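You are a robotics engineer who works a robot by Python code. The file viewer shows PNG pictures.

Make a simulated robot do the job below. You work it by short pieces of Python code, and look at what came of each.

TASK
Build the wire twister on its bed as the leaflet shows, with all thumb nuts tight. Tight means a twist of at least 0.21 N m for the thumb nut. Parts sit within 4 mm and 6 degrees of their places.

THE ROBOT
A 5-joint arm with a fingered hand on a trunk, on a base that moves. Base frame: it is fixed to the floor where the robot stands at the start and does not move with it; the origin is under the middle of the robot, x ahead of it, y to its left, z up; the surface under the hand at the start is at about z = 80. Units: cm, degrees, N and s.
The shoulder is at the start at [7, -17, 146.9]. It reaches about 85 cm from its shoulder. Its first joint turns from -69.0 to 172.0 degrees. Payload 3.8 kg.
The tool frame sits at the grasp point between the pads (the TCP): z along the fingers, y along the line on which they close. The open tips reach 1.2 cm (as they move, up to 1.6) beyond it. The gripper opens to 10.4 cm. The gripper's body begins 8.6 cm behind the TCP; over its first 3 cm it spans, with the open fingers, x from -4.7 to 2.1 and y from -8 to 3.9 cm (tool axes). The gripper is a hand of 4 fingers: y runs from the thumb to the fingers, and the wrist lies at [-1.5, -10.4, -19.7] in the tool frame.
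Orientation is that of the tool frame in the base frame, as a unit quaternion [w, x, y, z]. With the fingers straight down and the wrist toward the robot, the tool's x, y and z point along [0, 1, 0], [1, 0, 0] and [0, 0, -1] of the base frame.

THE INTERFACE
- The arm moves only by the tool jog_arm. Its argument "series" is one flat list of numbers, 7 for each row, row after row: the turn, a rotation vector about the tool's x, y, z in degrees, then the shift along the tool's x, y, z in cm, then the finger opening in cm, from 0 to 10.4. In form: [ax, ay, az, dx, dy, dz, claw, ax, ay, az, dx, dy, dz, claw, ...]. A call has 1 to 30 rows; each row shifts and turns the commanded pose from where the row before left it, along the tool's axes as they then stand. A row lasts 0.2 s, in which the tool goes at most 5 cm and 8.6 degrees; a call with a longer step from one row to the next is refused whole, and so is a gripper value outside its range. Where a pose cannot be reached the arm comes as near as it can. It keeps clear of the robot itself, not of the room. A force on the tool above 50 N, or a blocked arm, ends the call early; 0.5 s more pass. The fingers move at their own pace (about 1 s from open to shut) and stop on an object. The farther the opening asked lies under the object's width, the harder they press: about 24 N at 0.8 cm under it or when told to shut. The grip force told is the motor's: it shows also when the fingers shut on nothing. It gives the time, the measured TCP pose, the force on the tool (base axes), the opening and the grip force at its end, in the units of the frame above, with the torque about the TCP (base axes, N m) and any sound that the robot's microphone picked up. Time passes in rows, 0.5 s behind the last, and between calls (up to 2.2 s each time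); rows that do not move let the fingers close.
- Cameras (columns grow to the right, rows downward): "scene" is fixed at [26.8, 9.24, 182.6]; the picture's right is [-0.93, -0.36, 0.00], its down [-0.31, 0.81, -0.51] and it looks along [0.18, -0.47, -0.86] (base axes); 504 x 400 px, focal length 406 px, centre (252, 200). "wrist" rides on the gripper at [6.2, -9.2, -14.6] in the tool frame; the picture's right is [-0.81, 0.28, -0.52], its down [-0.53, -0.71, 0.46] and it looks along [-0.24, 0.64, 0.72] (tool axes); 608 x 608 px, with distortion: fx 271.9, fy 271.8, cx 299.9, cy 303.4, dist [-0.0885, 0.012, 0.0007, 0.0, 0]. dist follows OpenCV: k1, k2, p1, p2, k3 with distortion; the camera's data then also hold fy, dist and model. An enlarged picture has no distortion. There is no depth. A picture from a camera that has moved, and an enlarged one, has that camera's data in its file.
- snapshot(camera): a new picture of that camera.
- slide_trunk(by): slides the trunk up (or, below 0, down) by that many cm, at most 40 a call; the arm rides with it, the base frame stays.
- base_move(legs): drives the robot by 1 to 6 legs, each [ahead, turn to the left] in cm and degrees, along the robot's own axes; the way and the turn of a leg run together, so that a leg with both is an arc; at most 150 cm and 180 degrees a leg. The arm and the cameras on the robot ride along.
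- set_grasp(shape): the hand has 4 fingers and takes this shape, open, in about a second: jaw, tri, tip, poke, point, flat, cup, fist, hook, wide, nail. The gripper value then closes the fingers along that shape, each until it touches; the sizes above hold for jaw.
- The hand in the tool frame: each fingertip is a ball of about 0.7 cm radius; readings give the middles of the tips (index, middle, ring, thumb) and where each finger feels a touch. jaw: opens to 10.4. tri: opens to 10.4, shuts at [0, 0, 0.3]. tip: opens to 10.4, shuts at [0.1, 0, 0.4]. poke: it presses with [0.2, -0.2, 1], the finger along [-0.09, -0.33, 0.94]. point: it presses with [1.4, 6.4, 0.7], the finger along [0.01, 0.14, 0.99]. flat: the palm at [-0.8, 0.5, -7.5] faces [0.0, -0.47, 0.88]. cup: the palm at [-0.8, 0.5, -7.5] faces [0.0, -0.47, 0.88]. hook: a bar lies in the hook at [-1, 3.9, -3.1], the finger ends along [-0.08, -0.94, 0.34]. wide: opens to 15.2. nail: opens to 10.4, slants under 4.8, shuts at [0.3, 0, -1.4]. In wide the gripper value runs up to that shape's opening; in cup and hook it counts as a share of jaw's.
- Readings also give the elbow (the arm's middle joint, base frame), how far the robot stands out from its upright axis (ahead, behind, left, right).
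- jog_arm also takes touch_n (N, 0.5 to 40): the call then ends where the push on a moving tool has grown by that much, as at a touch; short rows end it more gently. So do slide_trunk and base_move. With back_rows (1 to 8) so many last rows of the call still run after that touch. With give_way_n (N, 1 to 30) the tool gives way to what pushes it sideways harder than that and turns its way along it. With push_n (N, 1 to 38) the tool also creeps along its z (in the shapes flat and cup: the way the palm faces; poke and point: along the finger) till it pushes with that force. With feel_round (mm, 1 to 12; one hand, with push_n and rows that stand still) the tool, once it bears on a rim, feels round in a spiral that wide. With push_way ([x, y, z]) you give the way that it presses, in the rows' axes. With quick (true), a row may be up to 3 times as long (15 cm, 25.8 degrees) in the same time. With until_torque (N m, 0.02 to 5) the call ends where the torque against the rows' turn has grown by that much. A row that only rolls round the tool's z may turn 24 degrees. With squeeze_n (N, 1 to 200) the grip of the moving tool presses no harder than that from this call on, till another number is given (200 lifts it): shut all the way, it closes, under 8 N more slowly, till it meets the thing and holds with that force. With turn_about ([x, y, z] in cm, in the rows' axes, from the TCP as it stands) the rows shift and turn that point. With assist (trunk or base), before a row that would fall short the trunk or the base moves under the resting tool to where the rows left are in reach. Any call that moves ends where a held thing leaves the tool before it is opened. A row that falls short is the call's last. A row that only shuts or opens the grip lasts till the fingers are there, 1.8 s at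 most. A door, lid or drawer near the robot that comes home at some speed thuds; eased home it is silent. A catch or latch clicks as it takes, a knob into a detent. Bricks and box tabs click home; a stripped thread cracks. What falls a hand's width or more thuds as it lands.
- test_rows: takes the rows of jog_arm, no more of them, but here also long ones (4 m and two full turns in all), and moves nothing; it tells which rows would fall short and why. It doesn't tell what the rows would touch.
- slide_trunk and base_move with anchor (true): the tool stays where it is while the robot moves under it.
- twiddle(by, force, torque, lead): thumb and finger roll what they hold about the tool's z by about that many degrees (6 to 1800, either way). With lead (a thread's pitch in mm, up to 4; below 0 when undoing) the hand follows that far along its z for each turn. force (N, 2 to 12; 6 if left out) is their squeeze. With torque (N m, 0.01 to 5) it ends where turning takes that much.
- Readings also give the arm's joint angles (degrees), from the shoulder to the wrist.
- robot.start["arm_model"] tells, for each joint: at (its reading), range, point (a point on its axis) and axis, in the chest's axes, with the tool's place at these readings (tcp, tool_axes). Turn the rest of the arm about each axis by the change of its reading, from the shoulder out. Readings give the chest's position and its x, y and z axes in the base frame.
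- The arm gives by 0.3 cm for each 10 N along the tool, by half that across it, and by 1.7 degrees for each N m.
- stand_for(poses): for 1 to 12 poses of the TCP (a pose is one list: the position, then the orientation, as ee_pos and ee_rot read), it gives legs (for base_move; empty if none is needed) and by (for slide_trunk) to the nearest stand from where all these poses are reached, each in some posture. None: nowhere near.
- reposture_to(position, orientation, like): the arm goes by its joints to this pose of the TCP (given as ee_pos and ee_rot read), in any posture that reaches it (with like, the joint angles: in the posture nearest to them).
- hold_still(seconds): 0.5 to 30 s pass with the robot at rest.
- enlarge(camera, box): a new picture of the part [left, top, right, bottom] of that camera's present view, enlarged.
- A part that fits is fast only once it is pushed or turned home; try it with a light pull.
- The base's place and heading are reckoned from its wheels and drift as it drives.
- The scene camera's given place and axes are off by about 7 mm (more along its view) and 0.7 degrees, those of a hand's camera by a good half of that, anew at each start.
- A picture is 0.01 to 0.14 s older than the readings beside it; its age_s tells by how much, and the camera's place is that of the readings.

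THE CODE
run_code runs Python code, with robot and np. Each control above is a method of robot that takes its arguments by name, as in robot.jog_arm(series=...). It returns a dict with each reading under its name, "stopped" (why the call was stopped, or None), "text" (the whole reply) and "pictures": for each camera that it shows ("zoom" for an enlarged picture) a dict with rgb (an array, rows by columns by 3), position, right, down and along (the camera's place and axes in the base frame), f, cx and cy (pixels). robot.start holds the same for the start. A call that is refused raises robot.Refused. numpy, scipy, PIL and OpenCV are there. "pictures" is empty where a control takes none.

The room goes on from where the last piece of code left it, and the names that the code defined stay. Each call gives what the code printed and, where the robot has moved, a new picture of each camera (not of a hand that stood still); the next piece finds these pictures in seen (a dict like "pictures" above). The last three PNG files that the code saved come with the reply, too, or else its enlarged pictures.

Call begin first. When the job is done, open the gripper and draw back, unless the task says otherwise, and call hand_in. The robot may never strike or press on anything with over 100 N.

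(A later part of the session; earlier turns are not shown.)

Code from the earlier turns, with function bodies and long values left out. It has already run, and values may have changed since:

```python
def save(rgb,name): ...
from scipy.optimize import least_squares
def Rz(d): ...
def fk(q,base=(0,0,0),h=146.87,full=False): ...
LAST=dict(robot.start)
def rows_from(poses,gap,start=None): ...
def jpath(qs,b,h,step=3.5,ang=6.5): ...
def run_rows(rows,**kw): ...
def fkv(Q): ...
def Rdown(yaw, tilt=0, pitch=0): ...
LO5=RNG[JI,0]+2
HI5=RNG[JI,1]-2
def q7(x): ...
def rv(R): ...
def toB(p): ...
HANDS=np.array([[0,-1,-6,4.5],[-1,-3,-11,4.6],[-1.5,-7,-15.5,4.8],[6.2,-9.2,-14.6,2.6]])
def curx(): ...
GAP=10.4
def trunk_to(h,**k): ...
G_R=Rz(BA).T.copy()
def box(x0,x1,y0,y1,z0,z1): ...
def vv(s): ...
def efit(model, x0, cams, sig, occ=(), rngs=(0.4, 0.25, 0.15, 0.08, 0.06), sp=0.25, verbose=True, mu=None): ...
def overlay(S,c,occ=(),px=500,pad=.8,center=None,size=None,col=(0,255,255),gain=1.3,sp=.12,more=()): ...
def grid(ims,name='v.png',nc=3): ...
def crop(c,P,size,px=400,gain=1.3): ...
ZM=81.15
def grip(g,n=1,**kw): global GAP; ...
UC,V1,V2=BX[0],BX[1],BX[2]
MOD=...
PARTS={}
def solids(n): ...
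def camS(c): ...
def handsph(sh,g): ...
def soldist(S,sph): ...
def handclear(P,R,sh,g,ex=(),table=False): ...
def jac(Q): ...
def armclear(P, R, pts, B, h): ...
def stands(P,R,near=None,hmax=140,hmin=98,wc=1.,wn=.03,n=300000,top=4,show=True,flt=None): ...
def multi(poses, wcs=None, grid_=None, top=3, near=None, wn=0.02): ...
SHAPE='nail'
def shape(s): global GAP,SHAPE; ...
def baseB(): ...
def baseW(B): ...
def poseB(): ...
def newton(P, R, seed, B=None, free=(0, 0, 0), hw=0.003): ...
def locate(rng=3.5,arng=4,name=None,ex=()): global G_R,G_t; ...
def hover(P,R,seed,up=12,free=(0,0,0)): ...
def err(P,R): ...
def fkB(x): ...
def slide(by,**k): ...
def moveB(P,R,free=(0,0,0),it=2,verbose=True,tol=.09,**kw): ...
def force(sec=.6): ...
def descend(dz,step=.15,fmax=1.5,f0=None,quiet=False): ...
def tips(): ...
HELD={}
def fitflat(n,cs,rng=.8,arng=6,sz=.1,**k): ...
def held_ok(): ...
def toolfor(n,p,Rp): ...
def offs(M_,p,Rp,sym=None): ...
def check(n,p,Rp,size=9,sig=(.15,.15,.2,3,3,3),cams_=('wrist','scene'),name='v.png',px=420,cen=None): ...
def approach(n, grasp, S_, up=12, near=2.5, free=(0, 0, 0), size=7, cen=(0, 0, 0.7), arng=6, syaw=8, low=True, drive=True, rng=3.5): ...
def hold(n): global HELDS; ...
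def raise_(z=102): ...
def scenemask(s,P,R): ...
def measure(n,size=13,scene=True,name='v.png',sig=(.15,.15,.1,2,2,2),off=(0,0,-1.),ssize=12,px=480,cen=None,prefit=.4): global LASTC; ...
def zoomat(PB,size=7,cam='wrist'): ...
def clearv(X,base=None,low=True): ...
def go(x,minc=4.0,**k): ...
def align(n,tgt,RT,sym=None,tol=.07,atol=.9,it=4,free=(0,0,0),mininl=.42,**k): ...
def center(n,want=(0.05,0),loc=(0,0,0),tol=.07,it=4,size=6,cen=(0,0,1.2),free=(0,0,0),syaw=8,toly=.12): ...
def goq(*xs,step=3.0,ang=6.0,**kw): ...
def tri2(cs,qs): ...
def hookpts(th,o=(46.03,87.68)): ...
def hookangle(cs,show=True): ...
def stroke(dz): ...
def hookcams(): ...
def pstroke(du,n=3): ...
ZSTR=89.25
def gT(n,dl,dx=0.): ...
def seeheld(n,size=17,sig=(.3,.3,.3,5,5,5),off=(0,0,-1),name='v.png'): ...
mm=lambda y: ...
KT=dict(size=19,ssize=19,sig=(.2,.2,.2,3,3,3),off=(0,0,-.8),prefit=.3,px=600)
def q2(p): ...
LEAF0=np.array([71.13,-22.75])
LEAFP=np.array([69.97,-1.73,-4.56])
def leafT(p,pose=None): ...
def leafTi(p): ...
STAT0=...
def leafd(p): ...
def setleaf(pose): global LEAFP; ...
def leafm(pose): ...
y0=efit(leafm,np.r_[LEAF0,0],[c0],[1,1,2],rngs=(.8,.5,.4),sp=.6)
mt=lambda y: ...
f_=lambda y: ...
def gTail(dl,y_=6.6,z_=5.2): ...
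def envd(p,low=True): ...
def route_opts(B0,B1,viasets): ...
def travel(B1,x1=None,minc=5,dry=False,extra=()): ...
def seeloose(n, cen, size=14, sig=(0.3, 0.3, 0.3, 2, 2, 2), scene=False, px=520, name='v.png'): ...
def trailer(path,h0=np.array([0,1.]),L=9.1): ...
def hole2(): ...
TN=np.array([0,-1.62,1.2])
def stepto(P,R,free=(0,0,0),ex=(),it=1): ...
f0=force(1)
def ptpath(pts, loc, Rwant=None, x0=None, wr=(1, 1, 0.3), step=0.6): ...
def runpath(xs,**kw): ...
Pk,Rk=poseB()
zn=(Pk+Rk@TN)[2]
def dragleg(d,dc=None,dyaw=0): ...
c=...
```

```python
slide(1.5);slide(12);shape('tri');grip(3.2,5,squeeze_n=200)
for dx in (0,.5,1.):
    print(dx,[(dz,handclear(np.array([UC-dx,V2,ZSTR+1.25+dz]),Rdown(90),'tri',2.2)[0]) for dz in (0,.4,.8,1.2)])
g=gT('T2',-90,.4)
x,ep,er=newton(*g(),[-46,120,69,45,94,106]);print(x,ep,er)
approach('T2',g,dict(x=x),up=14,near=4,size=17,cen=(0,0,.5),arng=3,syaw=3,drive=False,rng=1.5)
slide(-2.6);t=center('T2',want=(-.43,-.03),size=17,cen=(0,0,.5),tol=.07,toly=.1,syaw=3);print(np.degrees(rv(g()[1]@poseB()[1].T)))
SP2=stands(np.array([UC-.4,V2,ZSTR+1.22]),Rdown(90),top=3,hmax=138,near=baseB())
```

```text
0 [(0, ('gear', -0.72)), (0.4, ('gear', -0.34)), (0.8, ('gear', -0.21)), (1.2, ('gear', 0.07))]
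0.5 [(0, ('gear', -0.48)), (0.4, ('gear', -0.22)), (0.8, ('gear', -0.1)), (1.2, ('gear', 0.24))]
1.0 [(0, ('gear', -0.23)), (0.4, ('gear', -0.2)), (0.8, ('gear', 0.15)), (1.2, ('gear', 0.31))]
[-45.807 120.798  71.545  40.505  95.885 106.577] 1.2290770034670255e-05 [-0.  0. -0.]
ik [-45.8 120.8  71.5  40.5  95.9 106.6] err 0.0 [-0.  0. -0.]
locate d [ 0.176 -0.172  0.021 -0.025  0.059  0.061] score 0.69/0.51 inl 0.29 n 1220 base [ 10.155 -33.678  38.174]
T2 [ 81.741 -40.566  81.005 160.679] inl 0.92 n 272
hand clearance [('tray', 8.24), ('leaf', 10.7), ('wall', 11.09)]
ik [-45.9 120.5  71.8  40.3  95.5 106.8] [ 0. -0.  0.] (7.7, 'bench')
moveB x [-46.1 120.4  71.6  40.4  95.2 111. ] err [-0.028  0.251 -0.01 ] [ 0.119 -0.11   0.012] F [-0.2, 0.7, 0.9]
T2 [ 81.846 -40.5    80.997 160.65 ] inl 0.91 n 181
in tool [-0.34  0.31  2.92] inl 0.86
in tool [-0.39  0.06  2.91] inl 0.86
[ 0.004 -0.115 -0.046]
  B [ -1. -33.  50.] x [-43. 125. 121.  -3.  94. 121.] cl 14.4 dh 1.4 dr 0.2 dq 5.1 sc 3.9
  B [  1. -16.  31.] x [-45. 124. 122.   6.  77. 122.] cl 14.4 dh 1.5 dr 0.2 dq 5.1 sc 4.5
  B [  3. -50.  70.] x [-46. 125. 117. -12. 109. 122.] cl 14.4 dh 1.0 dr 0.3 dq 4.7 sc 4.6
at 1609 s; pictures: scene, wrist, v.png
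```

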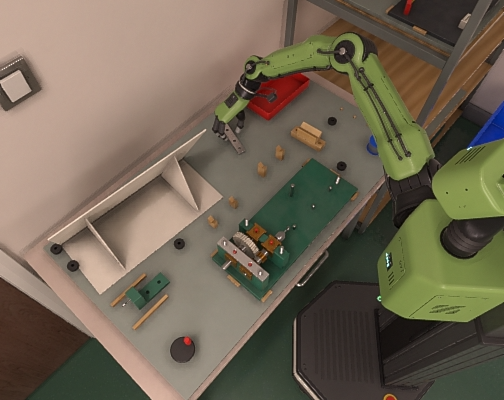

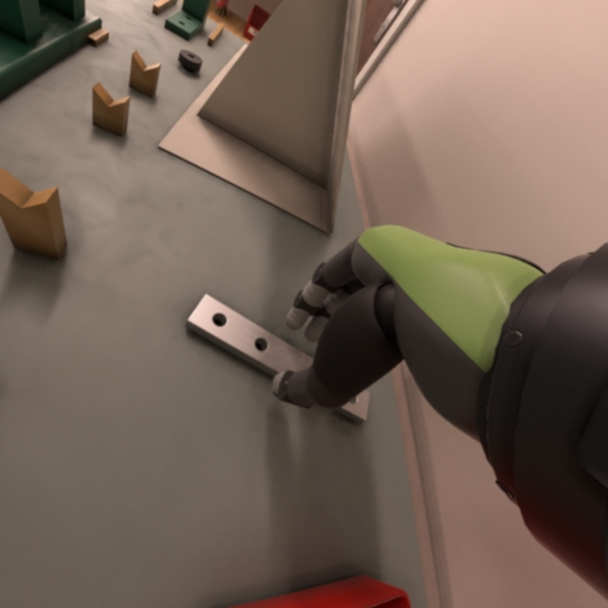

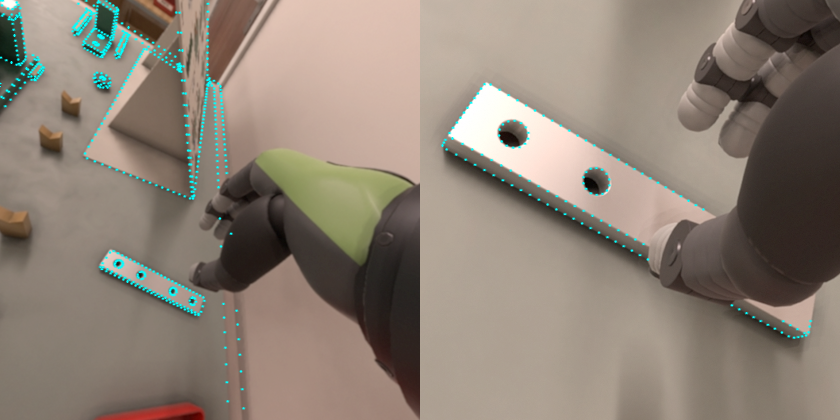

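```python
f0=force(1);slide(-(t[2]-1.7));descend(.8,.07,2.2,f0);print(tips()[1:])
grip(0.,1,squeeze_n=8);r=grip(0.,2);print('closed',r['finger_gap'],r['grip_force'],tips())
Pn,Rn=poseB();a=PARTS['T2'];HELD['T2']=(np.array([-.4,-.1,1.25]),Rn.T@a['R'])
for s_ in (.15,.25,.6): slide(s_)
a['on']=False;seeheld('T2',name=None);hold('T2')
raise_(103);held_ok()
RT2=Rz(180);Pt,Rt=toolfor('T2',[UC,V2,92.7],RT2);assert Rt[1,1]>.9
y2,ep,er=newton(np.array([58,-38,104.]),Rdown(70),curx());print(y2.round(0),ep,clearv(y2));go(y2)
travel(SP2[0]['B'],SP2[0]['x']);held_ok()
x,y=hover(Pt,Rt,SP2[0]['x'],up=7);go(y);held_ok();locate(rng=3.5);seeheld('T2')
```

```text
82.62:(0.1 0.1 0.2) 82.36:(-0.3 -0.0 0.2) 82.34:(-0.1 0.0 0.4) 82.34:(-1.0 0.1 2.4)
['touch: [-, [-1.21, 2.11, 1.2], -, [0.4, -2.65, 1.18]]']
closed 1.76 8.2 ['fingertips: [[0.91, 1.52, 0.43], [-0.9, 1.51, 0.3], [-2.45, -0.6, -6.28], [-0.02, -1.9, 0.34]]', 'touch: [[0.89, 0.95, 0.38], [-0.99, 0.98, 0.45], -, [0.07, -1.53, 0.53]]']
inhand [-0.38 -0.11  1.45] d [ 0.02 -0.01  0.2   0.74  2.1   1.56] inl 0.91 n 234
   tilt [ 0.1  2.2 -0. ] gap 1.76 ['touch: [[0.87, 0.98, 0.42], [-0.93, 1.01, 0.38], -, [0.03, -1.4, 0.37]]']
raised to [ 81.5 -40.3 103. ]
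gap 1.64 ['touch: [[0.91, 1.05, 0.37], [-0.9, 1.04, 0.48], -, [-0.03, -1.35, 0.32]]']
[-55.  98. 118. -10.  73. 146.] 0.00022226649368351525 [11.981]
upright path: tilt 0 clear 7.0
legs [[0.0, -39.0], [-11.0, 0.0], [0.0, 51.0]] carry 2 clear 6.1 gap 5.9
upright path: tilt 0 clear 9.4
base [ -0.7 -33.4  49.2]
gap 1.58 ['touch: [[0.89, 0.92, 0.36], [-0.86, 1.08, 0.35], -, [-0.04, -1.4, 0.4]]']
ik [-41.5 125.4 122.   -3.1  92.3 123.4] err 0.0 [-0.  0. -0.]
upright path: tilt 2 clear 15.2
gap 1.66 ['touch: [[0.89, 1.08, 0.37], [-0.83, 1.02, 0.45], -, [0.08, -1.31, 0.3]]']
locate d [-0.157 -0.117 -0.058 -0.101  0.017  0.061] score 0.53/0.35 inl 0.26 n 1223 base [ -0.424 -33.21   49.125]
inhand [-0.41 -0.03  1.51] d [-0.03  0.08  0.06 -0.55 -1.16  0.73] inl 0.88 n 232
   tilt [ 0.7 -1.2  0. ] gap 1.66 ['touch: [[0.86, 1.09, 0.45], [-0.81, 1.0, 0.4], -, [0.1, -1.25, 0.33]]']
at 1644 s; pictures: scene, wrist, v.png
```

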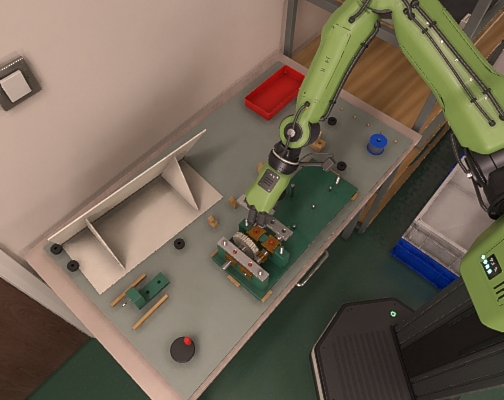

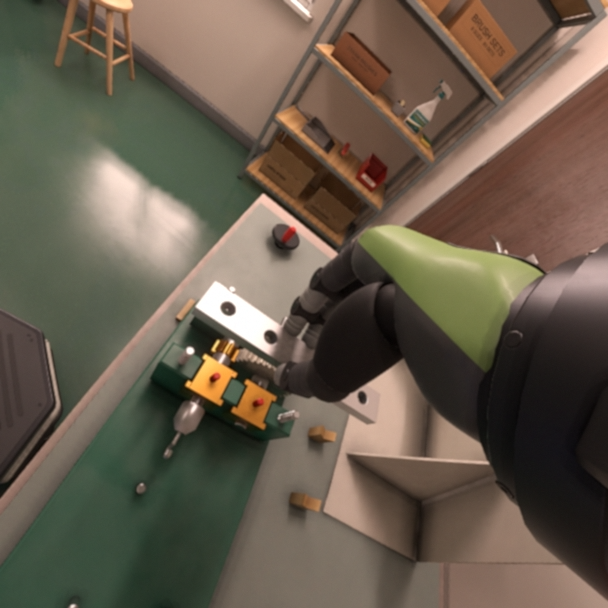

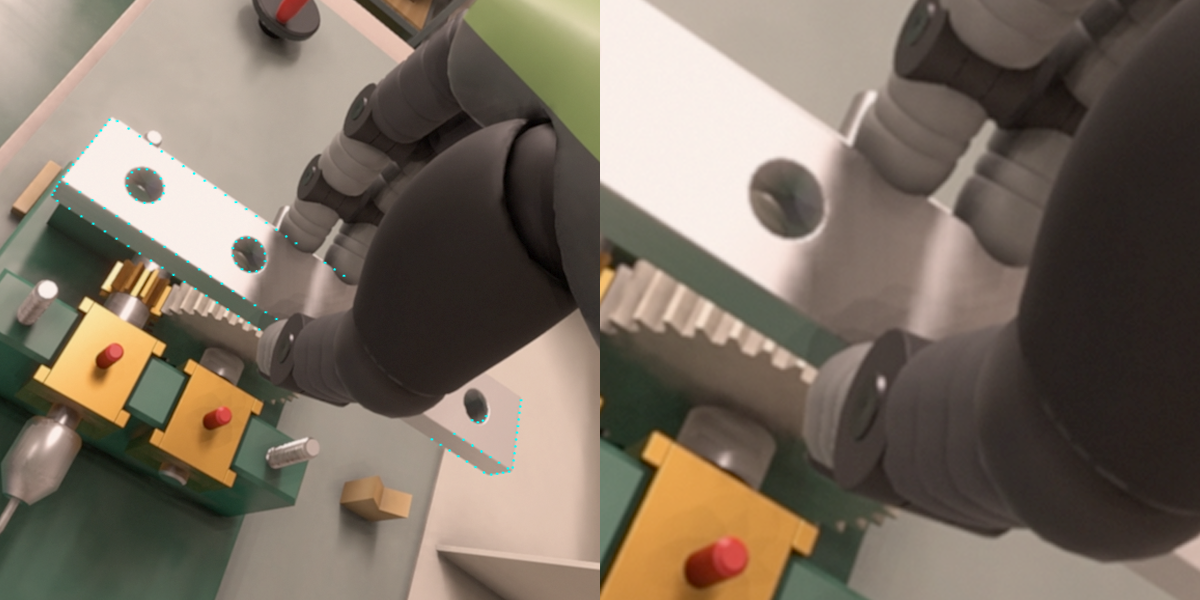

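```python
Pt,Rt=toolfor('T2',[UC,V2,92.7],RT2);moveB(Pt+[0,0,2.],Rt,it=1);slide(-1.9)
M=align('T2',np.array([UC,V2,92.65]),RT2,tol=.08,atol=.8,it=3,**KT)
f0=force(.5);d,f=descend(1.0,.25,1.5,f0)
if d>.95 and f[2]<1.5: d,f=descend(M[0][2]-1.0-ZSTR-.65,.3,1.5,f0)
print(LAST['finger_gap'],tips()[1:])
M=measure('T2',**KT);offs(M,[UC,V2,ZSTR],RT2)
```

```text
moveB x [-42.  125.9 120.9  -1.   92.5 125.7] err [-0.238  0.039 -0.006] [0.157 0.128 0.003] F [0.0, 0.6, -0.7]
cam [-0.05 -0.04  0.03  0.   -0.06  0.  ] inl 0.60 | inhand [-0.38 -0.12  1.36] d [ 0.04 -0.1  -0.15  0.87  1.03 -1.56] inl 0.75 n 478
   part at [ 48.681 -17.631  93.052] need dp [-0.097  0.138 -0.402] drot [ 1.209 -0.891 -1.543]
cam [-0.27  0.1  -0.02  0.02 -0.04 -0.01] inl 0.55 | inhand [-0.37 -0.13  1.36] d [ 0.01 -0.    0.01  0.15 -0.01  0.39] inl 0.71 n 481
   part at [ 48.588 -17.386  92.602] need dp [-0.005 -0.107  0.048] drot [-0.175 -0.398  0.342]
cam [-0.1  -0.04 -0.02 -0.03 -0.03 -0.04] inl 0.56 | inhand [-0.37 -0.11  1.37] d [-0.    0.01  0.01  0.53  0.02  1.47] inl 0.70 n 484
   part at [ 48.573 -17.578  92.59 ] need dp [0.011 0.085 0.06 ] drot [ 0.276 -0.433  1.911]
93.73:(-0.2 0.2 0.1) 93.65:(0.2 -0.0 0.3) 93.30:(-0.1 0.5 0.3) 92.99:(0.0 0.0 0.3)
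92.72:(-0.1 0.1 0.1) 92.39:(0.1 0.2 -0.1) 92.22:(-0.2 1.1 0.5) 91.82:(-0.2 0.1 -0.0) 91.54:(-0.3 0.9 0.2) 91.29:(0.1 2.1 1.1)
1.83 ['touch: [[0.92, 1.11, 0.33], [-0.86, 1.1, 0.34], -, [-0.04, -1.31, 0.3]]']
cam [ 0.06 -0.02 -0.05 -0.01 -0.08 -0.03] inl 0.54 | inhand [-0.45 -0.09  1.34] d [-0.08  0.02 -0.03 -0.12 -2.23 -1.88] inl 0.71 n 463
   part at [ 48.684 -17.562  90.013] need dp [-0.1    0.07  -0.763] drot [ 0.379  1.842 -0.013]
at 1661 s; pictures: scene, wrist, v.png
```

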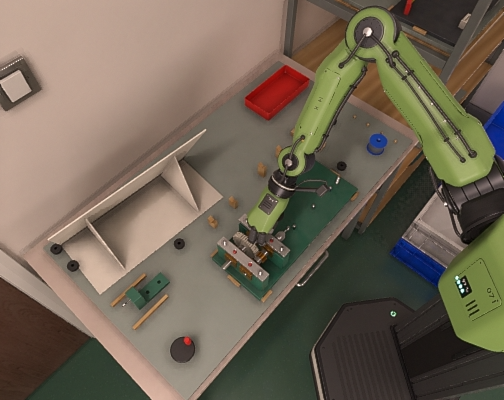

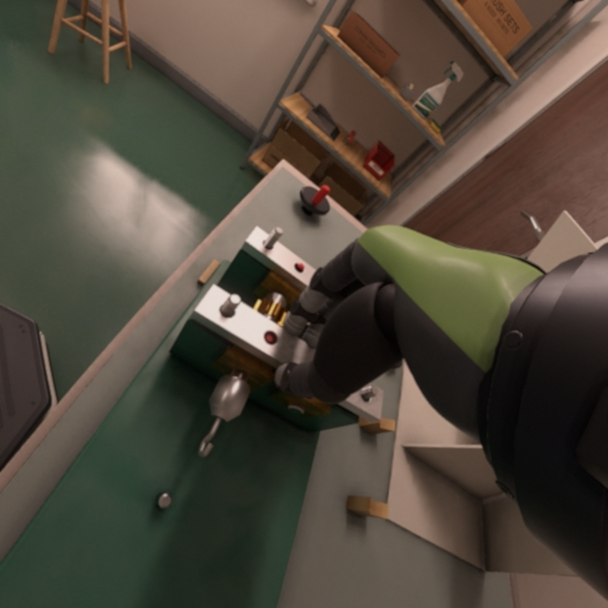

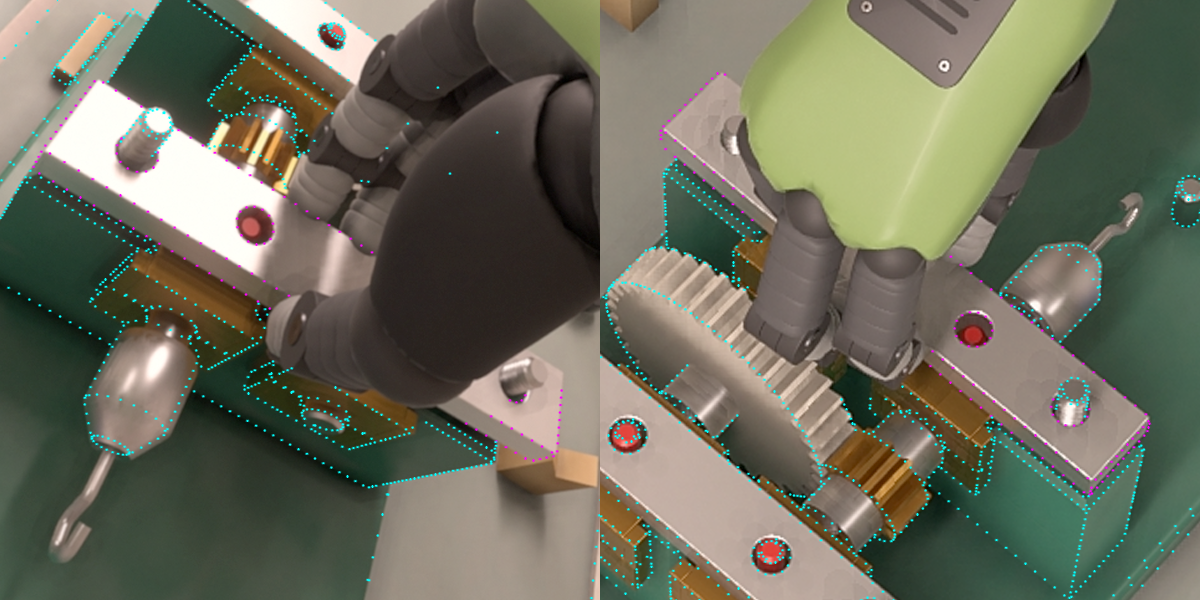

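```python
grip(2.6,4);print(force(.5)-f0,tips());hold(None);slide(10)
y,ims=check('T2',[UC,V2,ZSTR],RT2,size=17,sig=(.15,.15,.4,4,4,3))
```

```text
[-0.416 -0.172  1.16 ] ['fingertips: [[0.88, 1.97, 0.41], [-0.87, 2.0, 0.41], [-2.48, -0.72, -5.53], [0.02, -2.18, 0.33]]']
T2 off its place by [ 0.08  0.03  0.02 -0.74  0.18  0.09] inl 0.78 n 712
at 1665 s; pictures: scene, wrist, v.png
```

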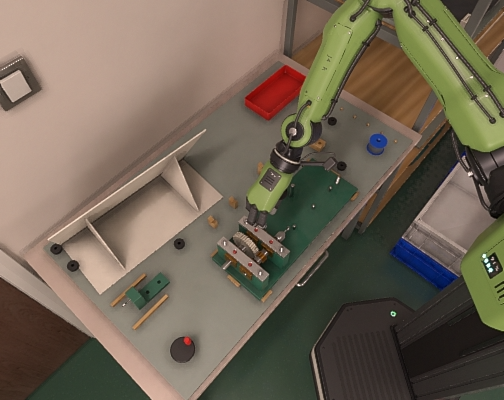

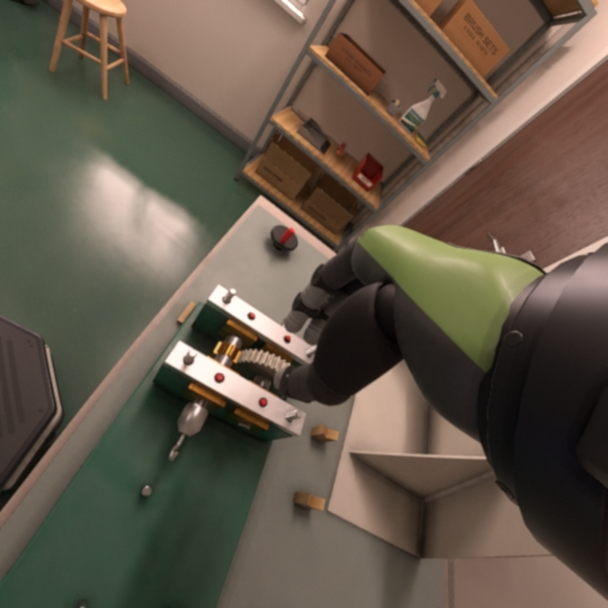

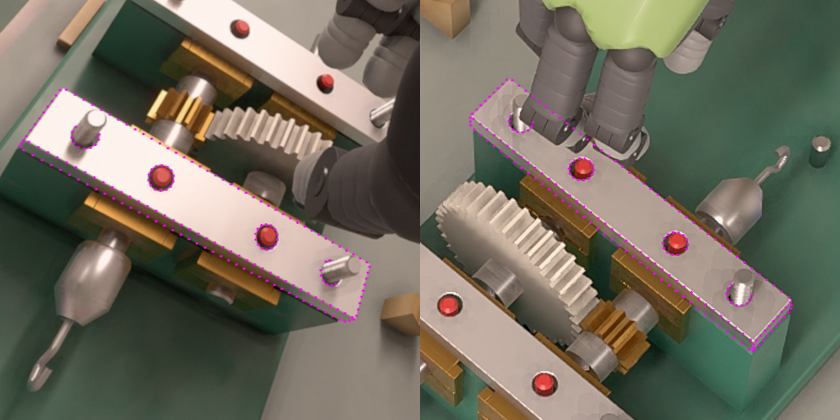

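```python
def standsol(pose):
    g_=[np.array([[71.7,v_+s_,ZM+.1],[90,v_+s_,ZM+.1],[79.6,v_+s_,99.6]]) for v_ in (-10.1,-35.4) for s_ in (-.15,.15)]
    base_=box(71.13,90.3,-43.8,-1.71,ZM,ZM+.3)
    return [leafT(s,pose) for s in (base_,STAT0[11],np.vstack(g_[:2]),np.vstack(g_[2:]))]
print(HANDS)
hs=handsph('tip',0.);tipm=hs[:,2]>-.6
SS=standsol(np.r_[LEAF0,0]);res=[]
from scipy.spatial.transform import Rotation as Rot
Rs=Rot.random(30000,random_state=1).as_matrix()
Rs=Rs[(Rs[:,1,2]<-.35)&(Rs[:,2,2]<-.1)&(Rs[:,0,2]>-.1)]
print(len(Rs))
for R in Rs:
    s=hs[:,:3]@R.T;tp=s[tipm];k=np.argmin(tp[:,1]-hs[tipm,3]);P=np.array([81.8,-35.25+hs[tipm][k,3],86.])-tp[k]
    s_=np.c_[s+P,hs[:,3]];far=hs[:,2]<-2.5
    d1=soldist(SS,s_[far]).min();d2=soldist(SS[:3],s_).min();d3=soldist(SS[3:],s_[~tipm]).min()
    w=P+R@[-1.5,-10.4,-19.7]
    res.append((min(d1,d2,d3*4+.5,w[2]-95),R,P))
res.sort(key=lambda a:-a[0])
for c_,R,P in res[:12]: print(round(c_,2),'z',R[:,2].round(2),'y',R[:,1].round(2),'wrist',(P+R@[-1.5,-10.4,-19.7]).round(0))
```

```text
[[  0.   -1.   -6.    4.5]
 [ -1.   -3.  -11.    4.6]
 [ -1.5  -7.  -15.5   4.8]
 [  6.2  -9.2 -14.6   2.6]]
2373
1.9 z [ 0.4  -0.88 -0.26] y [ 0.6   0.47 -0.65] wrist [ 69. -21.  98.]
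1.8 z [ 0.36 -0.9  -0.24] y [ 0.6   0.42 -0.68] wrist [ 70. -20.  98.]
1.7 z [ 0.54 -0.76 -0.35] y [ 0.22  0.53 -0.82] wrist [ 70. -24. 101.]
1.69 z [ 0.41 -0.84 -0.34] y [ 0.5   0.52 -0.7 ] wrist [ 70. -22. 100.]
1.68 z [ 0.53 -0.78 -0.33] y [ 0.41  0.58 -0.71] wrist [ 68. -24. 100.]
1.67 z [ 0.38 -0.87 -0.31] y [ 0.55  0.49 -0.68] wrist [ 70. -22. 100.]
1.67 z [ 0.57 -0.77 -0.3 ] y [ 0.34  0.55 -0.76] wrist [ 68. -24. 100.]
1.66 z [ 0.51 -0.84 -0.2 ] y [ 0.52  0.49 -0.7 ] wrist [ 68. -22.  98.]
1.65 z [ 0.59 -0.78 -0.22] y [ 0.55  0.59 -0.59] wrist [ 66. -24.  97.]
1.61 z [ 0.59 -0.74 -0.33] y [ 0.2   0.53 -0.83] wrist [ 69. -24. 101.]
1.59 z [ 0.64 -0.75 -0.17] y [ 0.49  0.57 -0.66] wrist [ 65. -24.  97.]
1.58 z [ 0.46 -0.82 -0.33] y [ 0.7   0.57 -0.44] wrist [ 67. -23.  98.]
at 1665 s; pictures: none, as the robot has not moved
```

```python
print(STAT0[11])
nup=np.array([.866,0,.5]);dsl=np.array([.5,0,-.866])
HL=np.array([90.22,-42.3,81.57])-dsl*17
def leafgrasp(pose,phi):
    z_=np.cos(np.radians(phi))*np.array([0,1,0])+np.sin(np.radians(phi))*dsl;R=Rz(pose[2])@np.c_[np.cross(nup,z_),nup,z_]
    return leafT(HL,pose)-R@[0,0,.35],R
POSE1=np.r_[LEAF0+[0,-.15],0]
for phi in (20,35,50):
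    P,R=leafgrasp(LEAFP,phi);s_=handsph('tip',2.5);s_=np.c_[s_[:,:3]@R.T+P,s_[:,3]];print('phi',phi,P,soldist(standsol(LEAFP),s_).min())
    ps=[leafgrasp(LEAFP+(POSE1-LEAFP)*k,phi) for k in (0,.5,1)]
    sv=LEAFP.copy();setleaf([LEAFP[0],30,0]);o=multi([[p] for p in ps],wcs=[.4,.2,.2],top=2,near=baseB());setleaf(sv)
```

```text
[[ 90.099 -43.801  81.498]
 [ 90.349 -43.801  81.628]
 [ 75.372 -43.801 107.617]
 [ 75.122 -43.801 107.487]
 [ 90.099  -1.708  81.498]
 [ 90.349  -1.708  81.628]
 [ 75.372  -1.708 107.617]
 [ 75.122  -1.708 107.487]]
phi 20 [ 78.796 -22.404  96.396] 1.0471565247204804
none
phi 35 [ 78.759 -22.359  96.466] 0.8758452028488317
B [  7.5 -17.   37.5] tot 12.1
      [ -5.  44.  65.  24.  90. 137.   0.] 5.0
      [ -6.  54.  51.  40.  99. 134.   0.] 3.3
      [ -7.  66.  37.  57. 112. 125.   0.] 3.4
B [ -2.5 -29.5  52.5] tot 13.7
      [ 11.  45.  40.  27.  90. 136.   0.] 5.5
      [  4.  56.  35.  38. 102. 132.   0.] 3.5
      [ -2.  70.  25.  53. 116. 122.   0.] 4.7
phi 50 [ 78.73  -22.295  96.524] 0.4935108182091763
B [  7.5 -17.   30. ] tot 6.6
      [-14. 103. 112. -24. 139. 105.   0.] 3.1
      [-13.  69.  87.   3. 104. 124.   0.] 1.7
      [-14.  73.  66.  26. 108. 124.   0.] 1.2
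B [ -2.5 -34.5  52.5] tot 6.6
      [-19. 100.  94. -29. 143. 108.   0.] 2.6
      [  8.  48.  41.  18.  84. 139.   0.] 2.7
      [ -2.  60.  38.  29.  98. 133.   0.] 1.3
at 1665 s; pictures: none, as the robot has not moved
```

```python
def armsph(x,B=None):
    B=baseB() if B is None else B;P,R,pts,_=fkv(q7(x)[None]);pts=pts[0]
    S=[pts[1]+(pts[2]-pts[1])*s for s in (0,.25,.5,.75,1)]+[pts[2]+(pts[3]-pts[2])*s for s in (.25,.5,.75,1)];rad=[7.2]*5+[5.9,5.6,5.3,5]
    return np.c_[np.array(S)@Rz(B[2]).T+np.r_[B[:2],x[5]],rad]
def fkBB(x,B):
    p,r=fk(q7(x),baseW(B),x[5]);return toB(p),G_R@r
def pullplan(B,h,seed,n=5,phi=47):
    out=[];x=np.array(seed[:5],float)
    for k in np.linspace(0,1,n):
        pose=LEAFP+(POSE1-LEAFP)*k;Pw,Rw=leafgrasp(pose,phi)
        f_=lambda y:(lambda p,r:np.r_[p-Pw,np.array([3,.3,3])*rv(Rw.T@r)])(*fkBB(np.r_[y,h],B))
        s_=least_squares(f_,np.clip(x,LO5+.01,HI5-.01),bounds=(LO5,HI5));x=s_.x;p,r=fkBB(np.r_[x,h],B);er=np.degrees(rv(Rw.T@r))
        hs_=handsph('tip',2.);hs_=np.c_[hs_[:,:3]@r.T+p,hs_[:,3]];SS=standsol(pose)
        out.append((np.r_[x,h],np.linalg.norm(p-Pw),er,soldist(SS,hs_).min(),soldist(SS,armsph(np.r_[x,h],B)).min()))
    return out
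best=[]
for B in (baseB(),np.array([7.5,-17,30.]),np.array([3,-25,40.]),np.array([7,-27,45.]),np.array([6,-33,52.])):
    for h in np.arange(116,142,2.):
        o_=pullplan(B,h,[-8,60,60,15,100],n=3);best.append((max(max(abs(a_[2][0]),abs(a_[2][2]),abs(a_[2][1])/4)+a_[1]*20 for a_ in o_),B,h,o_))
best.sort(key=lambda a:a[0])
for sc,B,h,o_ in best[:5]:
    print(round(sc,1),B,h)
    for a_ in o_: print('    ',a_[0].round(0),round(a_[1],2),a_[2].round(1),round(a_[3],1),round(a_[4],1))
```

```text
1.9 [ -0.428 -33.277  49.125] 136.0
     [ 10.  40.  57.  10.  83. 136.] 0.0 [ 0.3  7.5 -0.1] 0.8 99.0
     [  3.  50.  51.  19.  90. 136.] 0.0 [ 0.1  3.3 -0. ] 0.7 99.0
     [ -2.  57.  43.  24.  92. 136.] 0.0 [-0.1 -5.9  0. ] 0.4 99.0
2.1 [  3. -25.  40.] 132.0
     [  2.  43.  85. -18.  76. 132.] 0.0 [-0.5 -7.7  0. ] 0.4 99.0
     [ -6.  56.  72.   6.  93. 132.] 0.0 [-0.2 -3.1  0. ] 0.5 99.0
     [-10.  63.  58.  20.  96. 132.] 0.0 [-0.2 -8.1  0. ] 0.4 99.0
2.1 [ -0.428 -33.277  49.125] 134.0
     [  8.  42.  62.   7.  85. 134.] 0.0 [ 0.5  8.3 -0.1] 0.8 99.0
     [  2.  51.  52.  22.  94. 134.] 0.0 [ 0.2  7.  -0.1] 0.7 99.0
     [ -3.  58.  43.  28.  96. 134.] 0.0 [-0.  -1.9  0. ] 0.5 99.0
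2.4 [  3. -25.  40.] 130.0
     [  2.  45.  89. -24.  77. 130.] 0.0 [-0.8 -9.5  0. ] 0.3 99.0
     [ -7.  58.  71.  11.  98. 130.] 0.0 [ 0.1  1.7 -0. ] 0.6 99.0
     [-10.  64.  56.  25. 101. 130.] 0.0 [-0.1 -3.5  0. ] 0.5 99.0
2.5 [ -0.428 -33.277  49.125] 138.0
     [ 11.  38.  52.  12.  80. 138.] 0.0 [ 0.2  6.4 -0.1] 0.7 99.0
     [  4.  48.  50.  17.  86. 138.] 0.0 [ 0.   0.1 -0. ] 0.6 99.0
     [ -1.  55.  43.  21.  88. 138.] 0.0 [-0.2 -9.8  0. ] 0.3 99.0
at 1665 s; pictures: none, as the robot has not moved
```

```python
shape('tip');grip(3.5,5,squeeze_n=200);raise_(106)
o_=pullplan(baseB(),136.,[10,40,57,10,83],n=3);xg=o_[0][0];Pg,Rg=fkB(xg)
def ikfixed(P,R,seed,h,w=(3,.3,3)):
    f_=lambda y:(lambda p,r:np.r_[p-P,np.array(w)*rv(R.T@r)])(*fkB(np.r_[y,h]))
    s_=least_squares(f_,np.clip(seed[:5],LO5+.01,HI5-.01),bounds=(LO5,HI5));x=np.r_[s_.x,h];p,r=fkB(x);return x,np.linalg.norm(p-P),np.degrees(rv(R.T@r))
xp,ep,er=ikfixed(Pg+[-4,-11,5],Rg,xg,141.);print(xp.round(0),ep,er,clearv(xp))
go(xp);locate(rng=1.5,name='v.png')
```

```text
raised to [ 48.1 -17.5 106. ]
[  8.  45.  29.  56. 100. 141.] 0.0020830439353904714 [ 0.186 21.274 -0.15 ] [5.845]
locate d [-0.209 -0.008 -0.044 -0.079 -0.081  0.145] score 0.54/0.41 inl 0.27 n 617 base [ -0.444 -33.072  48.979]
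at 1678 s; pictures: scene, wrist, v.png
```

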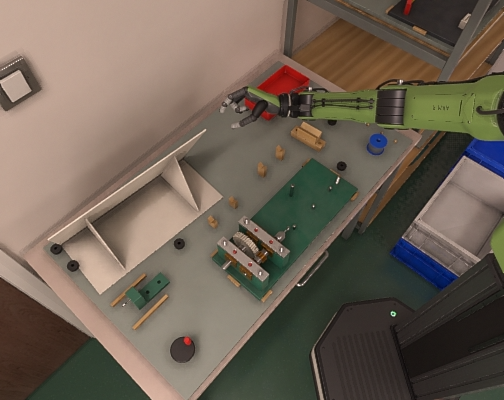

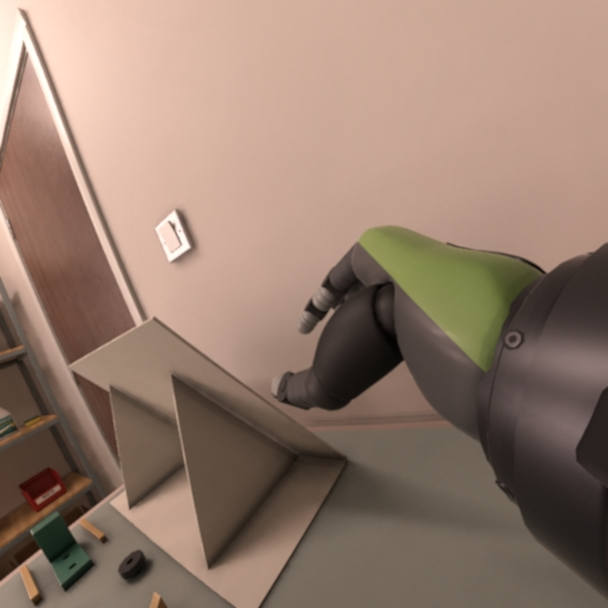

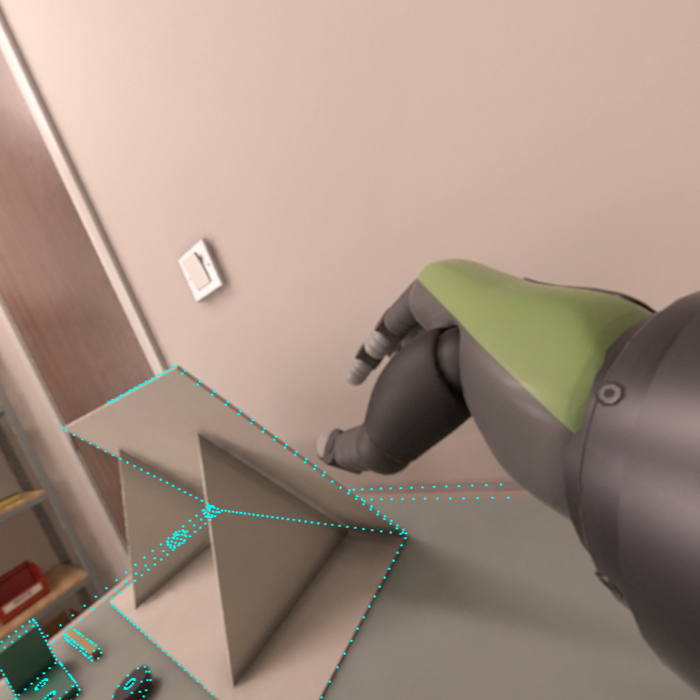

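```python
Pg,Rg=leafgrasp(LEAFP,54);ev=Rz(LEAFP[2])[:,1];SS=standsol(LEAFP)
def hclr(x,g_):
    p,r=fkB(x);hs_=handsph(SHAPE,g_);return min(soldist(SS,np.c_[hs_[:,:3]@r.T+p,hs_[:,3]]).min(),soldist(SS,armsph(x)).min())
xs=[];seed=xg
for s_ in np.arange(0,9.1,1):
    seed,ep,er=ikfixed(Pg-ev*s_,Rg,seed,136.);xs.append(seed)
xs=xs[::-1];print([round(hclr(x,3.5),1) for x in xs],xs[0].round(0))
x0=curx();x1=np.r_[xs[0][:5],x0[5]];print([round(hclr(x0+(x1-x0)*k,3.5),1) for k in np.linspace(0,1,5)],[round(hclr(x1+(xs[0]-x1)*k,3.5),1) for k in np.linspace(0,1,4)])
assert min(hclr(x0+(x1-x0)*k,3.5) for k in np.linspace(0,1,5))>3
goq(x1);trunk_to(136.);f0=force(1);runpath(xs[1:6]);print(force()-f0,err(Pg-ev*4,Rg))
c=zoomat(Pg,30);yl=efit(leafm,LEAFP,[c],[.4,.4,.3],rngs=(.5,.3,.2,.12),sp=.3)
grid([overlay(leafm(yl),c,center=Pg,size=28,px=600,sp=.4),crop(zoomat(Pg,16,'scene'),Pg,16,600)])
```

```text
[np.float64(6.6), np.float64(5.6), np.float64(4.6), np.float64(3.6), np.float64(2.6), np.float64(1.6), np.float64(1.6), np.float64(1.6), np.float64(1.6), np.float64(0.7)] [  6.  46.  41.  36.  95. 136.]
[np.float64(99.0), np.float64(99.0), np.float64(99.0), np.float64(99.0), np.float64(6.6)] [np.float64(6.6), np.float64(6.6), np.float64(6.6), np.float64(6.6)]
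[-0.132  0.128  0.1  ] (array([-0.029, -0.023,  0.127]), array([-15.932,   0.86 , -10.158]))
fit n=298 inl=0.37 x [69.895 -1.758 -4.267] sd [0.013 0.014 0.039]
at 1683 s; pictures: scene, wrist, v.png
```

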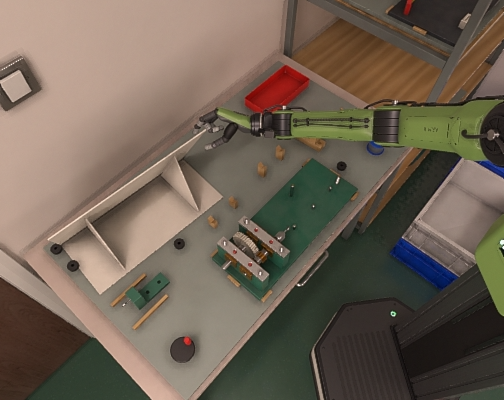

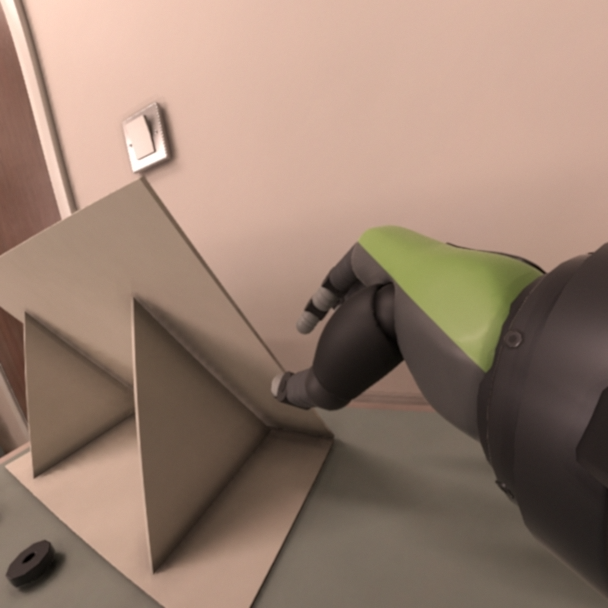

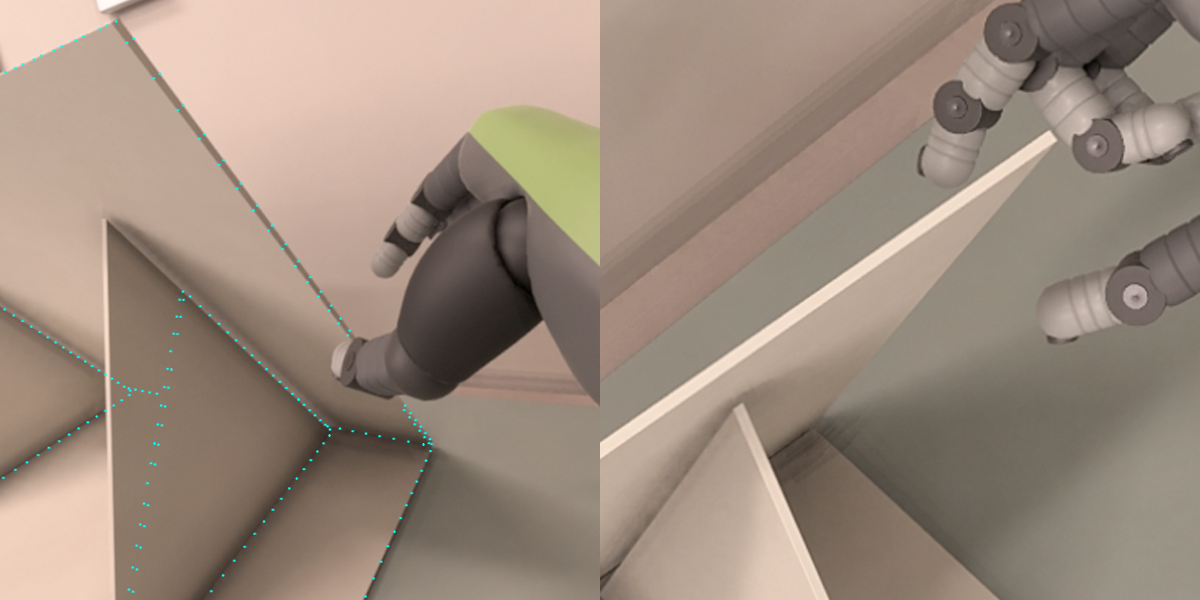

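```python
setleaf(yl);runpath(xs[6:]);print(force()-f0,tips()[1:])
grip(0.,1,squeeze_n=5);r=grip(0.,2,squeeze_n=10);print('closed',r['finger_gap'],r['grip_force'],tips(),force()-f0)
def pull(frac):
    # move the pinch a share of the way that is left
    x0=curx();p0_,r0=fkB(x0);d=(leafT(HL,POSE1)-leafT(HL,LEAFP))*frac;dy=(POSE1[2]-LEAFP[2])*frac;n=int(np.ceil(np.linalg.norm(d)/.5));xs_=[];seed=x0
    for k in range(1,n+1):
        seed,ep,er=ikfixed(p0_+d*k/n,Rz(dy*k/n)@r0,seed,x0[5]);xs_.append(seed)
    print('pull',d.round(1),'ik',round(ep,2),er.round(1));runpath(xs_,touch_n=None) if False else runpath(xs_)
    print('  F',LAST['wrist_force'],force()-f0,LAST['finger_gap'],tips()[1:])
    guess=LEAFP+(POSE1-LEAFP)*frac;z_=camS(robot.enlarge(camera='scene',box=[30,60,290,320])['pictures']['zoom']);P,R=poseB();z_=scenemask(z_,P,R)
    y_=efit(leafm,guess,[z_],[1,1,3],rngs=(1.2,.8,.5,.3,.2),sp=.4);setleaf(y_)
    grid([overlay(leafm(LEAFP),z_,center=np.array([80,LEAFP[1],88.]),size=64,px=800,sp=.5,more=[(leafm(POSE1)[:1],(),(255,0,255))])])
pull(.2)
```

```text
[-0.111  0.104 -0.29 ] []
closed 0.05 10.4 ['fingertips: [[0.1, 0.77, 0.43], [-0.79, -0.33, -5.75], [-2.51, -0.47, -6.52], [-0.02, -0.49, 0.27]]', 'touch: [[0.1, 0.4, 0.42], -, -, [-0.05, 0.07, 0.26]]'] [-0.561  0.061  0.05 ]
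pull [ 0.5 -4.1  0. ] ik 0.0 [-0.1 -1.4  0. ]
  F [0.3, 0.0, -0.4] [-0.123 -0.217  0.11 ] 0.04 ['touch: [[0.1, 0.37, 0.43], -, -, [0.02, 0.05, 0.25]]']
fit n=347 inl=0.25 x [69.963 -6.184 -2.89 ] sd [0.013 0.017 0.053]
at 1691 s; pictures: scene, wrist, v.png
```

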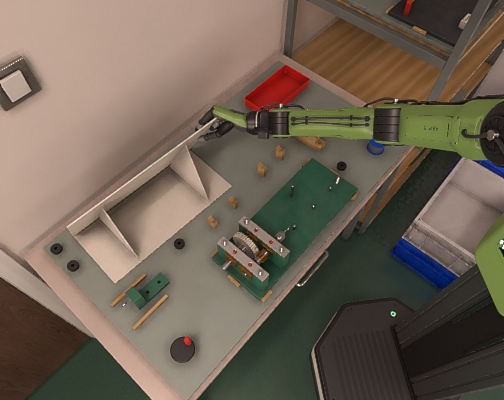

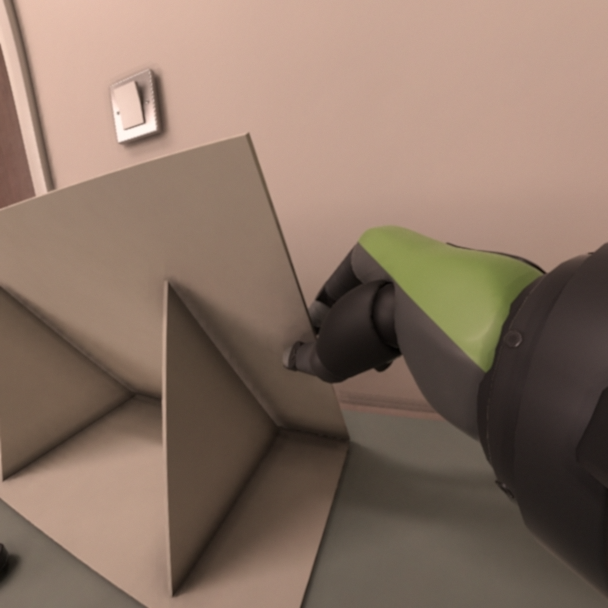

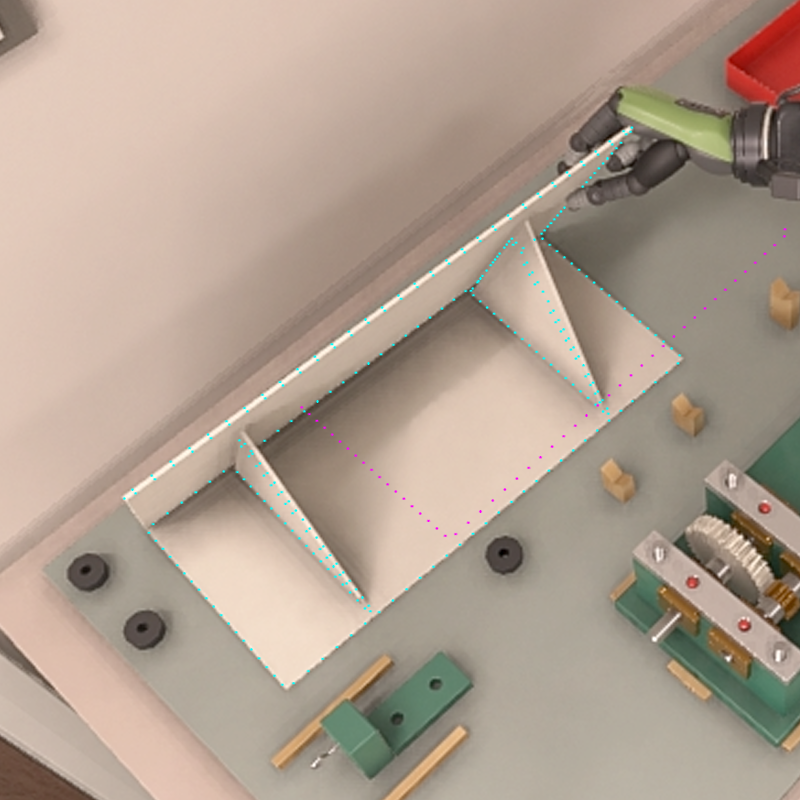

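```python
for fr in (.33,.5,1.):
    pull(fr)
    if LAST['finger_gap']<-.15 or len(tips())<2: break
print('offset from the original place',LEAFP-np.r_[y0])
```

```text
pull [ 0.7 -5.3  0. ] ik 0.0 [-0.  -1.4  0. ]
  F [0.5, 0.8, 1.1] [-0.655  1.154  0.61 ] 0.04 ['touch: [[0.1, 0.36, 0.43], -, -, [-0.06, 0.12, 0.29]]']
fit n=352 inl=0.18 x [ 70.058 -11.779  -1.355] sd [0.013 0.021 0.057]
pull [ 0.8 -5.4  0. ] ik 0.0 [-0.1 -2.6  0. ]
  F [-0.4, 0.8, 0.4] [-0.502  1.178  0.76 ] 0.04 ['touch: [[0.17, 0.46, 0.44], -, -, [0.12, 0.13, 0.3]]']
fit n=348 inl=0.23 x [ 70.367 -17.332  -0.007] sd [0.014 0.019 0.062]
pull [ 0.8 -5.6  0. ] ik 0.0 [-0.1 -3.7  0. ]
  F [-0.3, 0.9, -0.4] [-0.734  0.684  0.12 ] 0.19 ['touch: [[0.21, 0.37, 0.35], -, -, [0.11, 0.0, 0.33]]']
fit n=360 inl=0.22 x [ 70.719 -23.268   1.23 ] sd [0.014 0.023 0.06 ]
offset from the original place [-0.293 -0.221  1.342]
at 1701 s; pictures: scene, wrist, v.png
```

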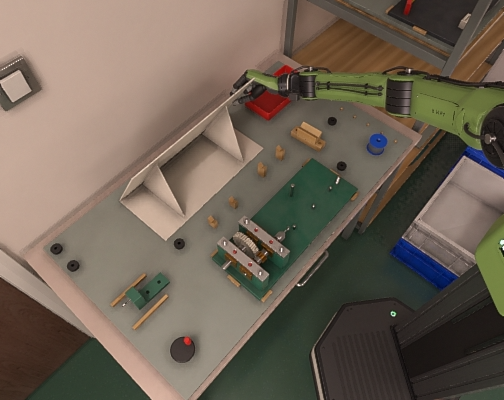

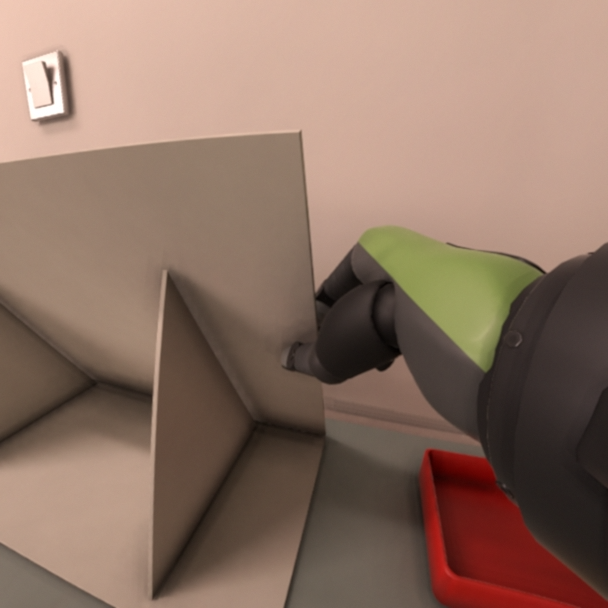

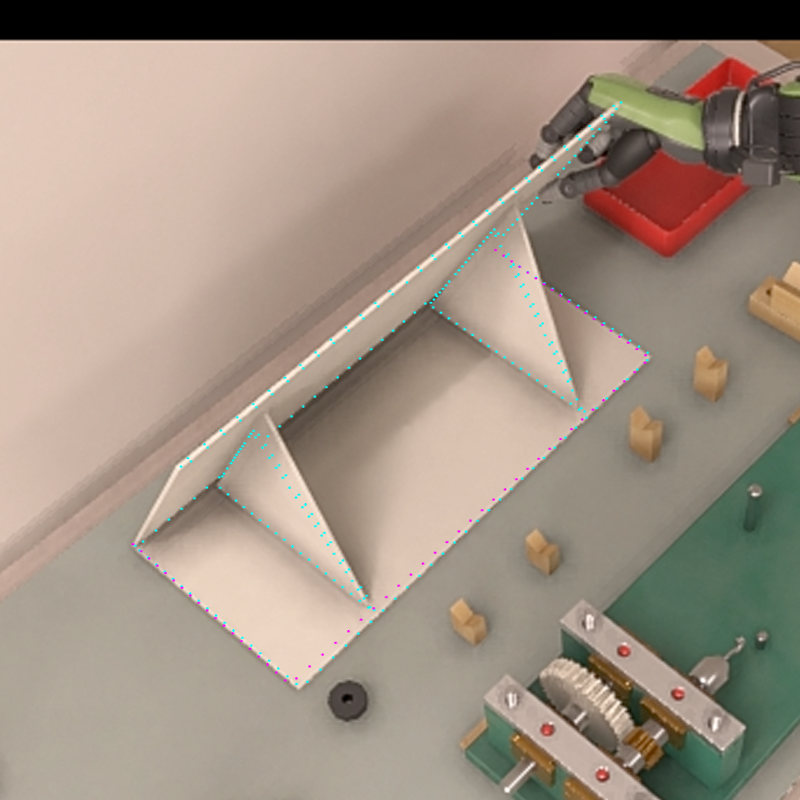

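```python
grip(3.5,5);SS=standsol(LEAFP);x0=curx();p0_,r0=fkB(x0);xs=[];seed=x0
for s_ in np.arange(1,10.1,1):
    seed,ep,er=ikfixed(p0_+[0,-s_,0],r0,seed,x0[5]);xs.append(seed)
    Q=q7(seed)[None];Pc,Rc,pts,J=jac(Q)
print(seed.round(0),ep,er,[round(hclr(x,3.5),1) for x in xs],'arm',armclear(Pc,Rc,pts,baseB()[None],seed[5:6]),clearv(seed,low=False))
assert ep<.3 and min(hclr(x,3.5) for x in xs)>.5
runpath(xs);slide(9);print(clearv(curx()),poseB()[0])
z_=camS(robot.enlarge(camera='scene',box=[30,60,290,320])['pictures']['zoom']);y_=efit(leafm,LEAFP,[scenemask(z_,*poseB())],[1,1,3],rngs=(.8,.5,.3,.2),sp=.4);setleaf(y_)
for n_ in ('N4','N5','N1','N2','N3'):
    c=zoomat(PARTS[n_]['p'],8,'scene');fitflat(n_,[c],rng=.5,arng=18,syaw=20,sz=.02)
print(MOD[PARTS['N1']['k']][0].round(2)[[0,10]],[ (vv(s).min(0).round(2),vv(s).max(0).round(2)) for s in MOD[PARTS['N1']['k']]])
save(crop(c,PARTS['N3']['p']+[0,0,.7],6,500),'v.png')
```

```text
[ -4.  60.  29.  33.  93. 136.] 0.000918001086503382 [-0.077 -7.537  0.037] [np.float64(1.1), np.float64(1.5), np.float64(1.5), np.float64(1.6), np.float64(2.3), np.float64(3.3), np.float64(4.3), np.float64(5.3), np.float64(99.0), np.float64(99.0)] arm [10.101] [7.014]
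[7.08] [ 81.669 -52.57  105.4  ]
fit n=362 inl=0.23 x [ 70.718 -23.284   1.243] sd [0.013 0.023 0.056]
N4 [ 82.436  19.129  81.152 -19.191] inl 0.59 n 155
N5 [89.728 19.191 81.151  2.043] inl 0.60 n 148
N1 [ 66.414  -3.648  81.15  -17.117] inl 0.50 n 152
N2 [ 48.579 -54.151  81.15  -13.617] inl 0.46 n 162
N3 [ 61.289 -66.909  81.15  -19.902] inl 0.47 n 160
[[1.47 0.   0.56]
 [1.47 0.   1.51]] [(array([-1.47, -1.39,  0.56]), array([1.47, 1.39, 1.51])), (array([-0.85, -0.85,  0.  ]), array([0.85, 0.85, 0.56])), (array([-0.39, -0.39,  1.51]), array([0.39, 0.39, 1.51]))]
at 1707 s; pictures: scene, wrist, v.png
```

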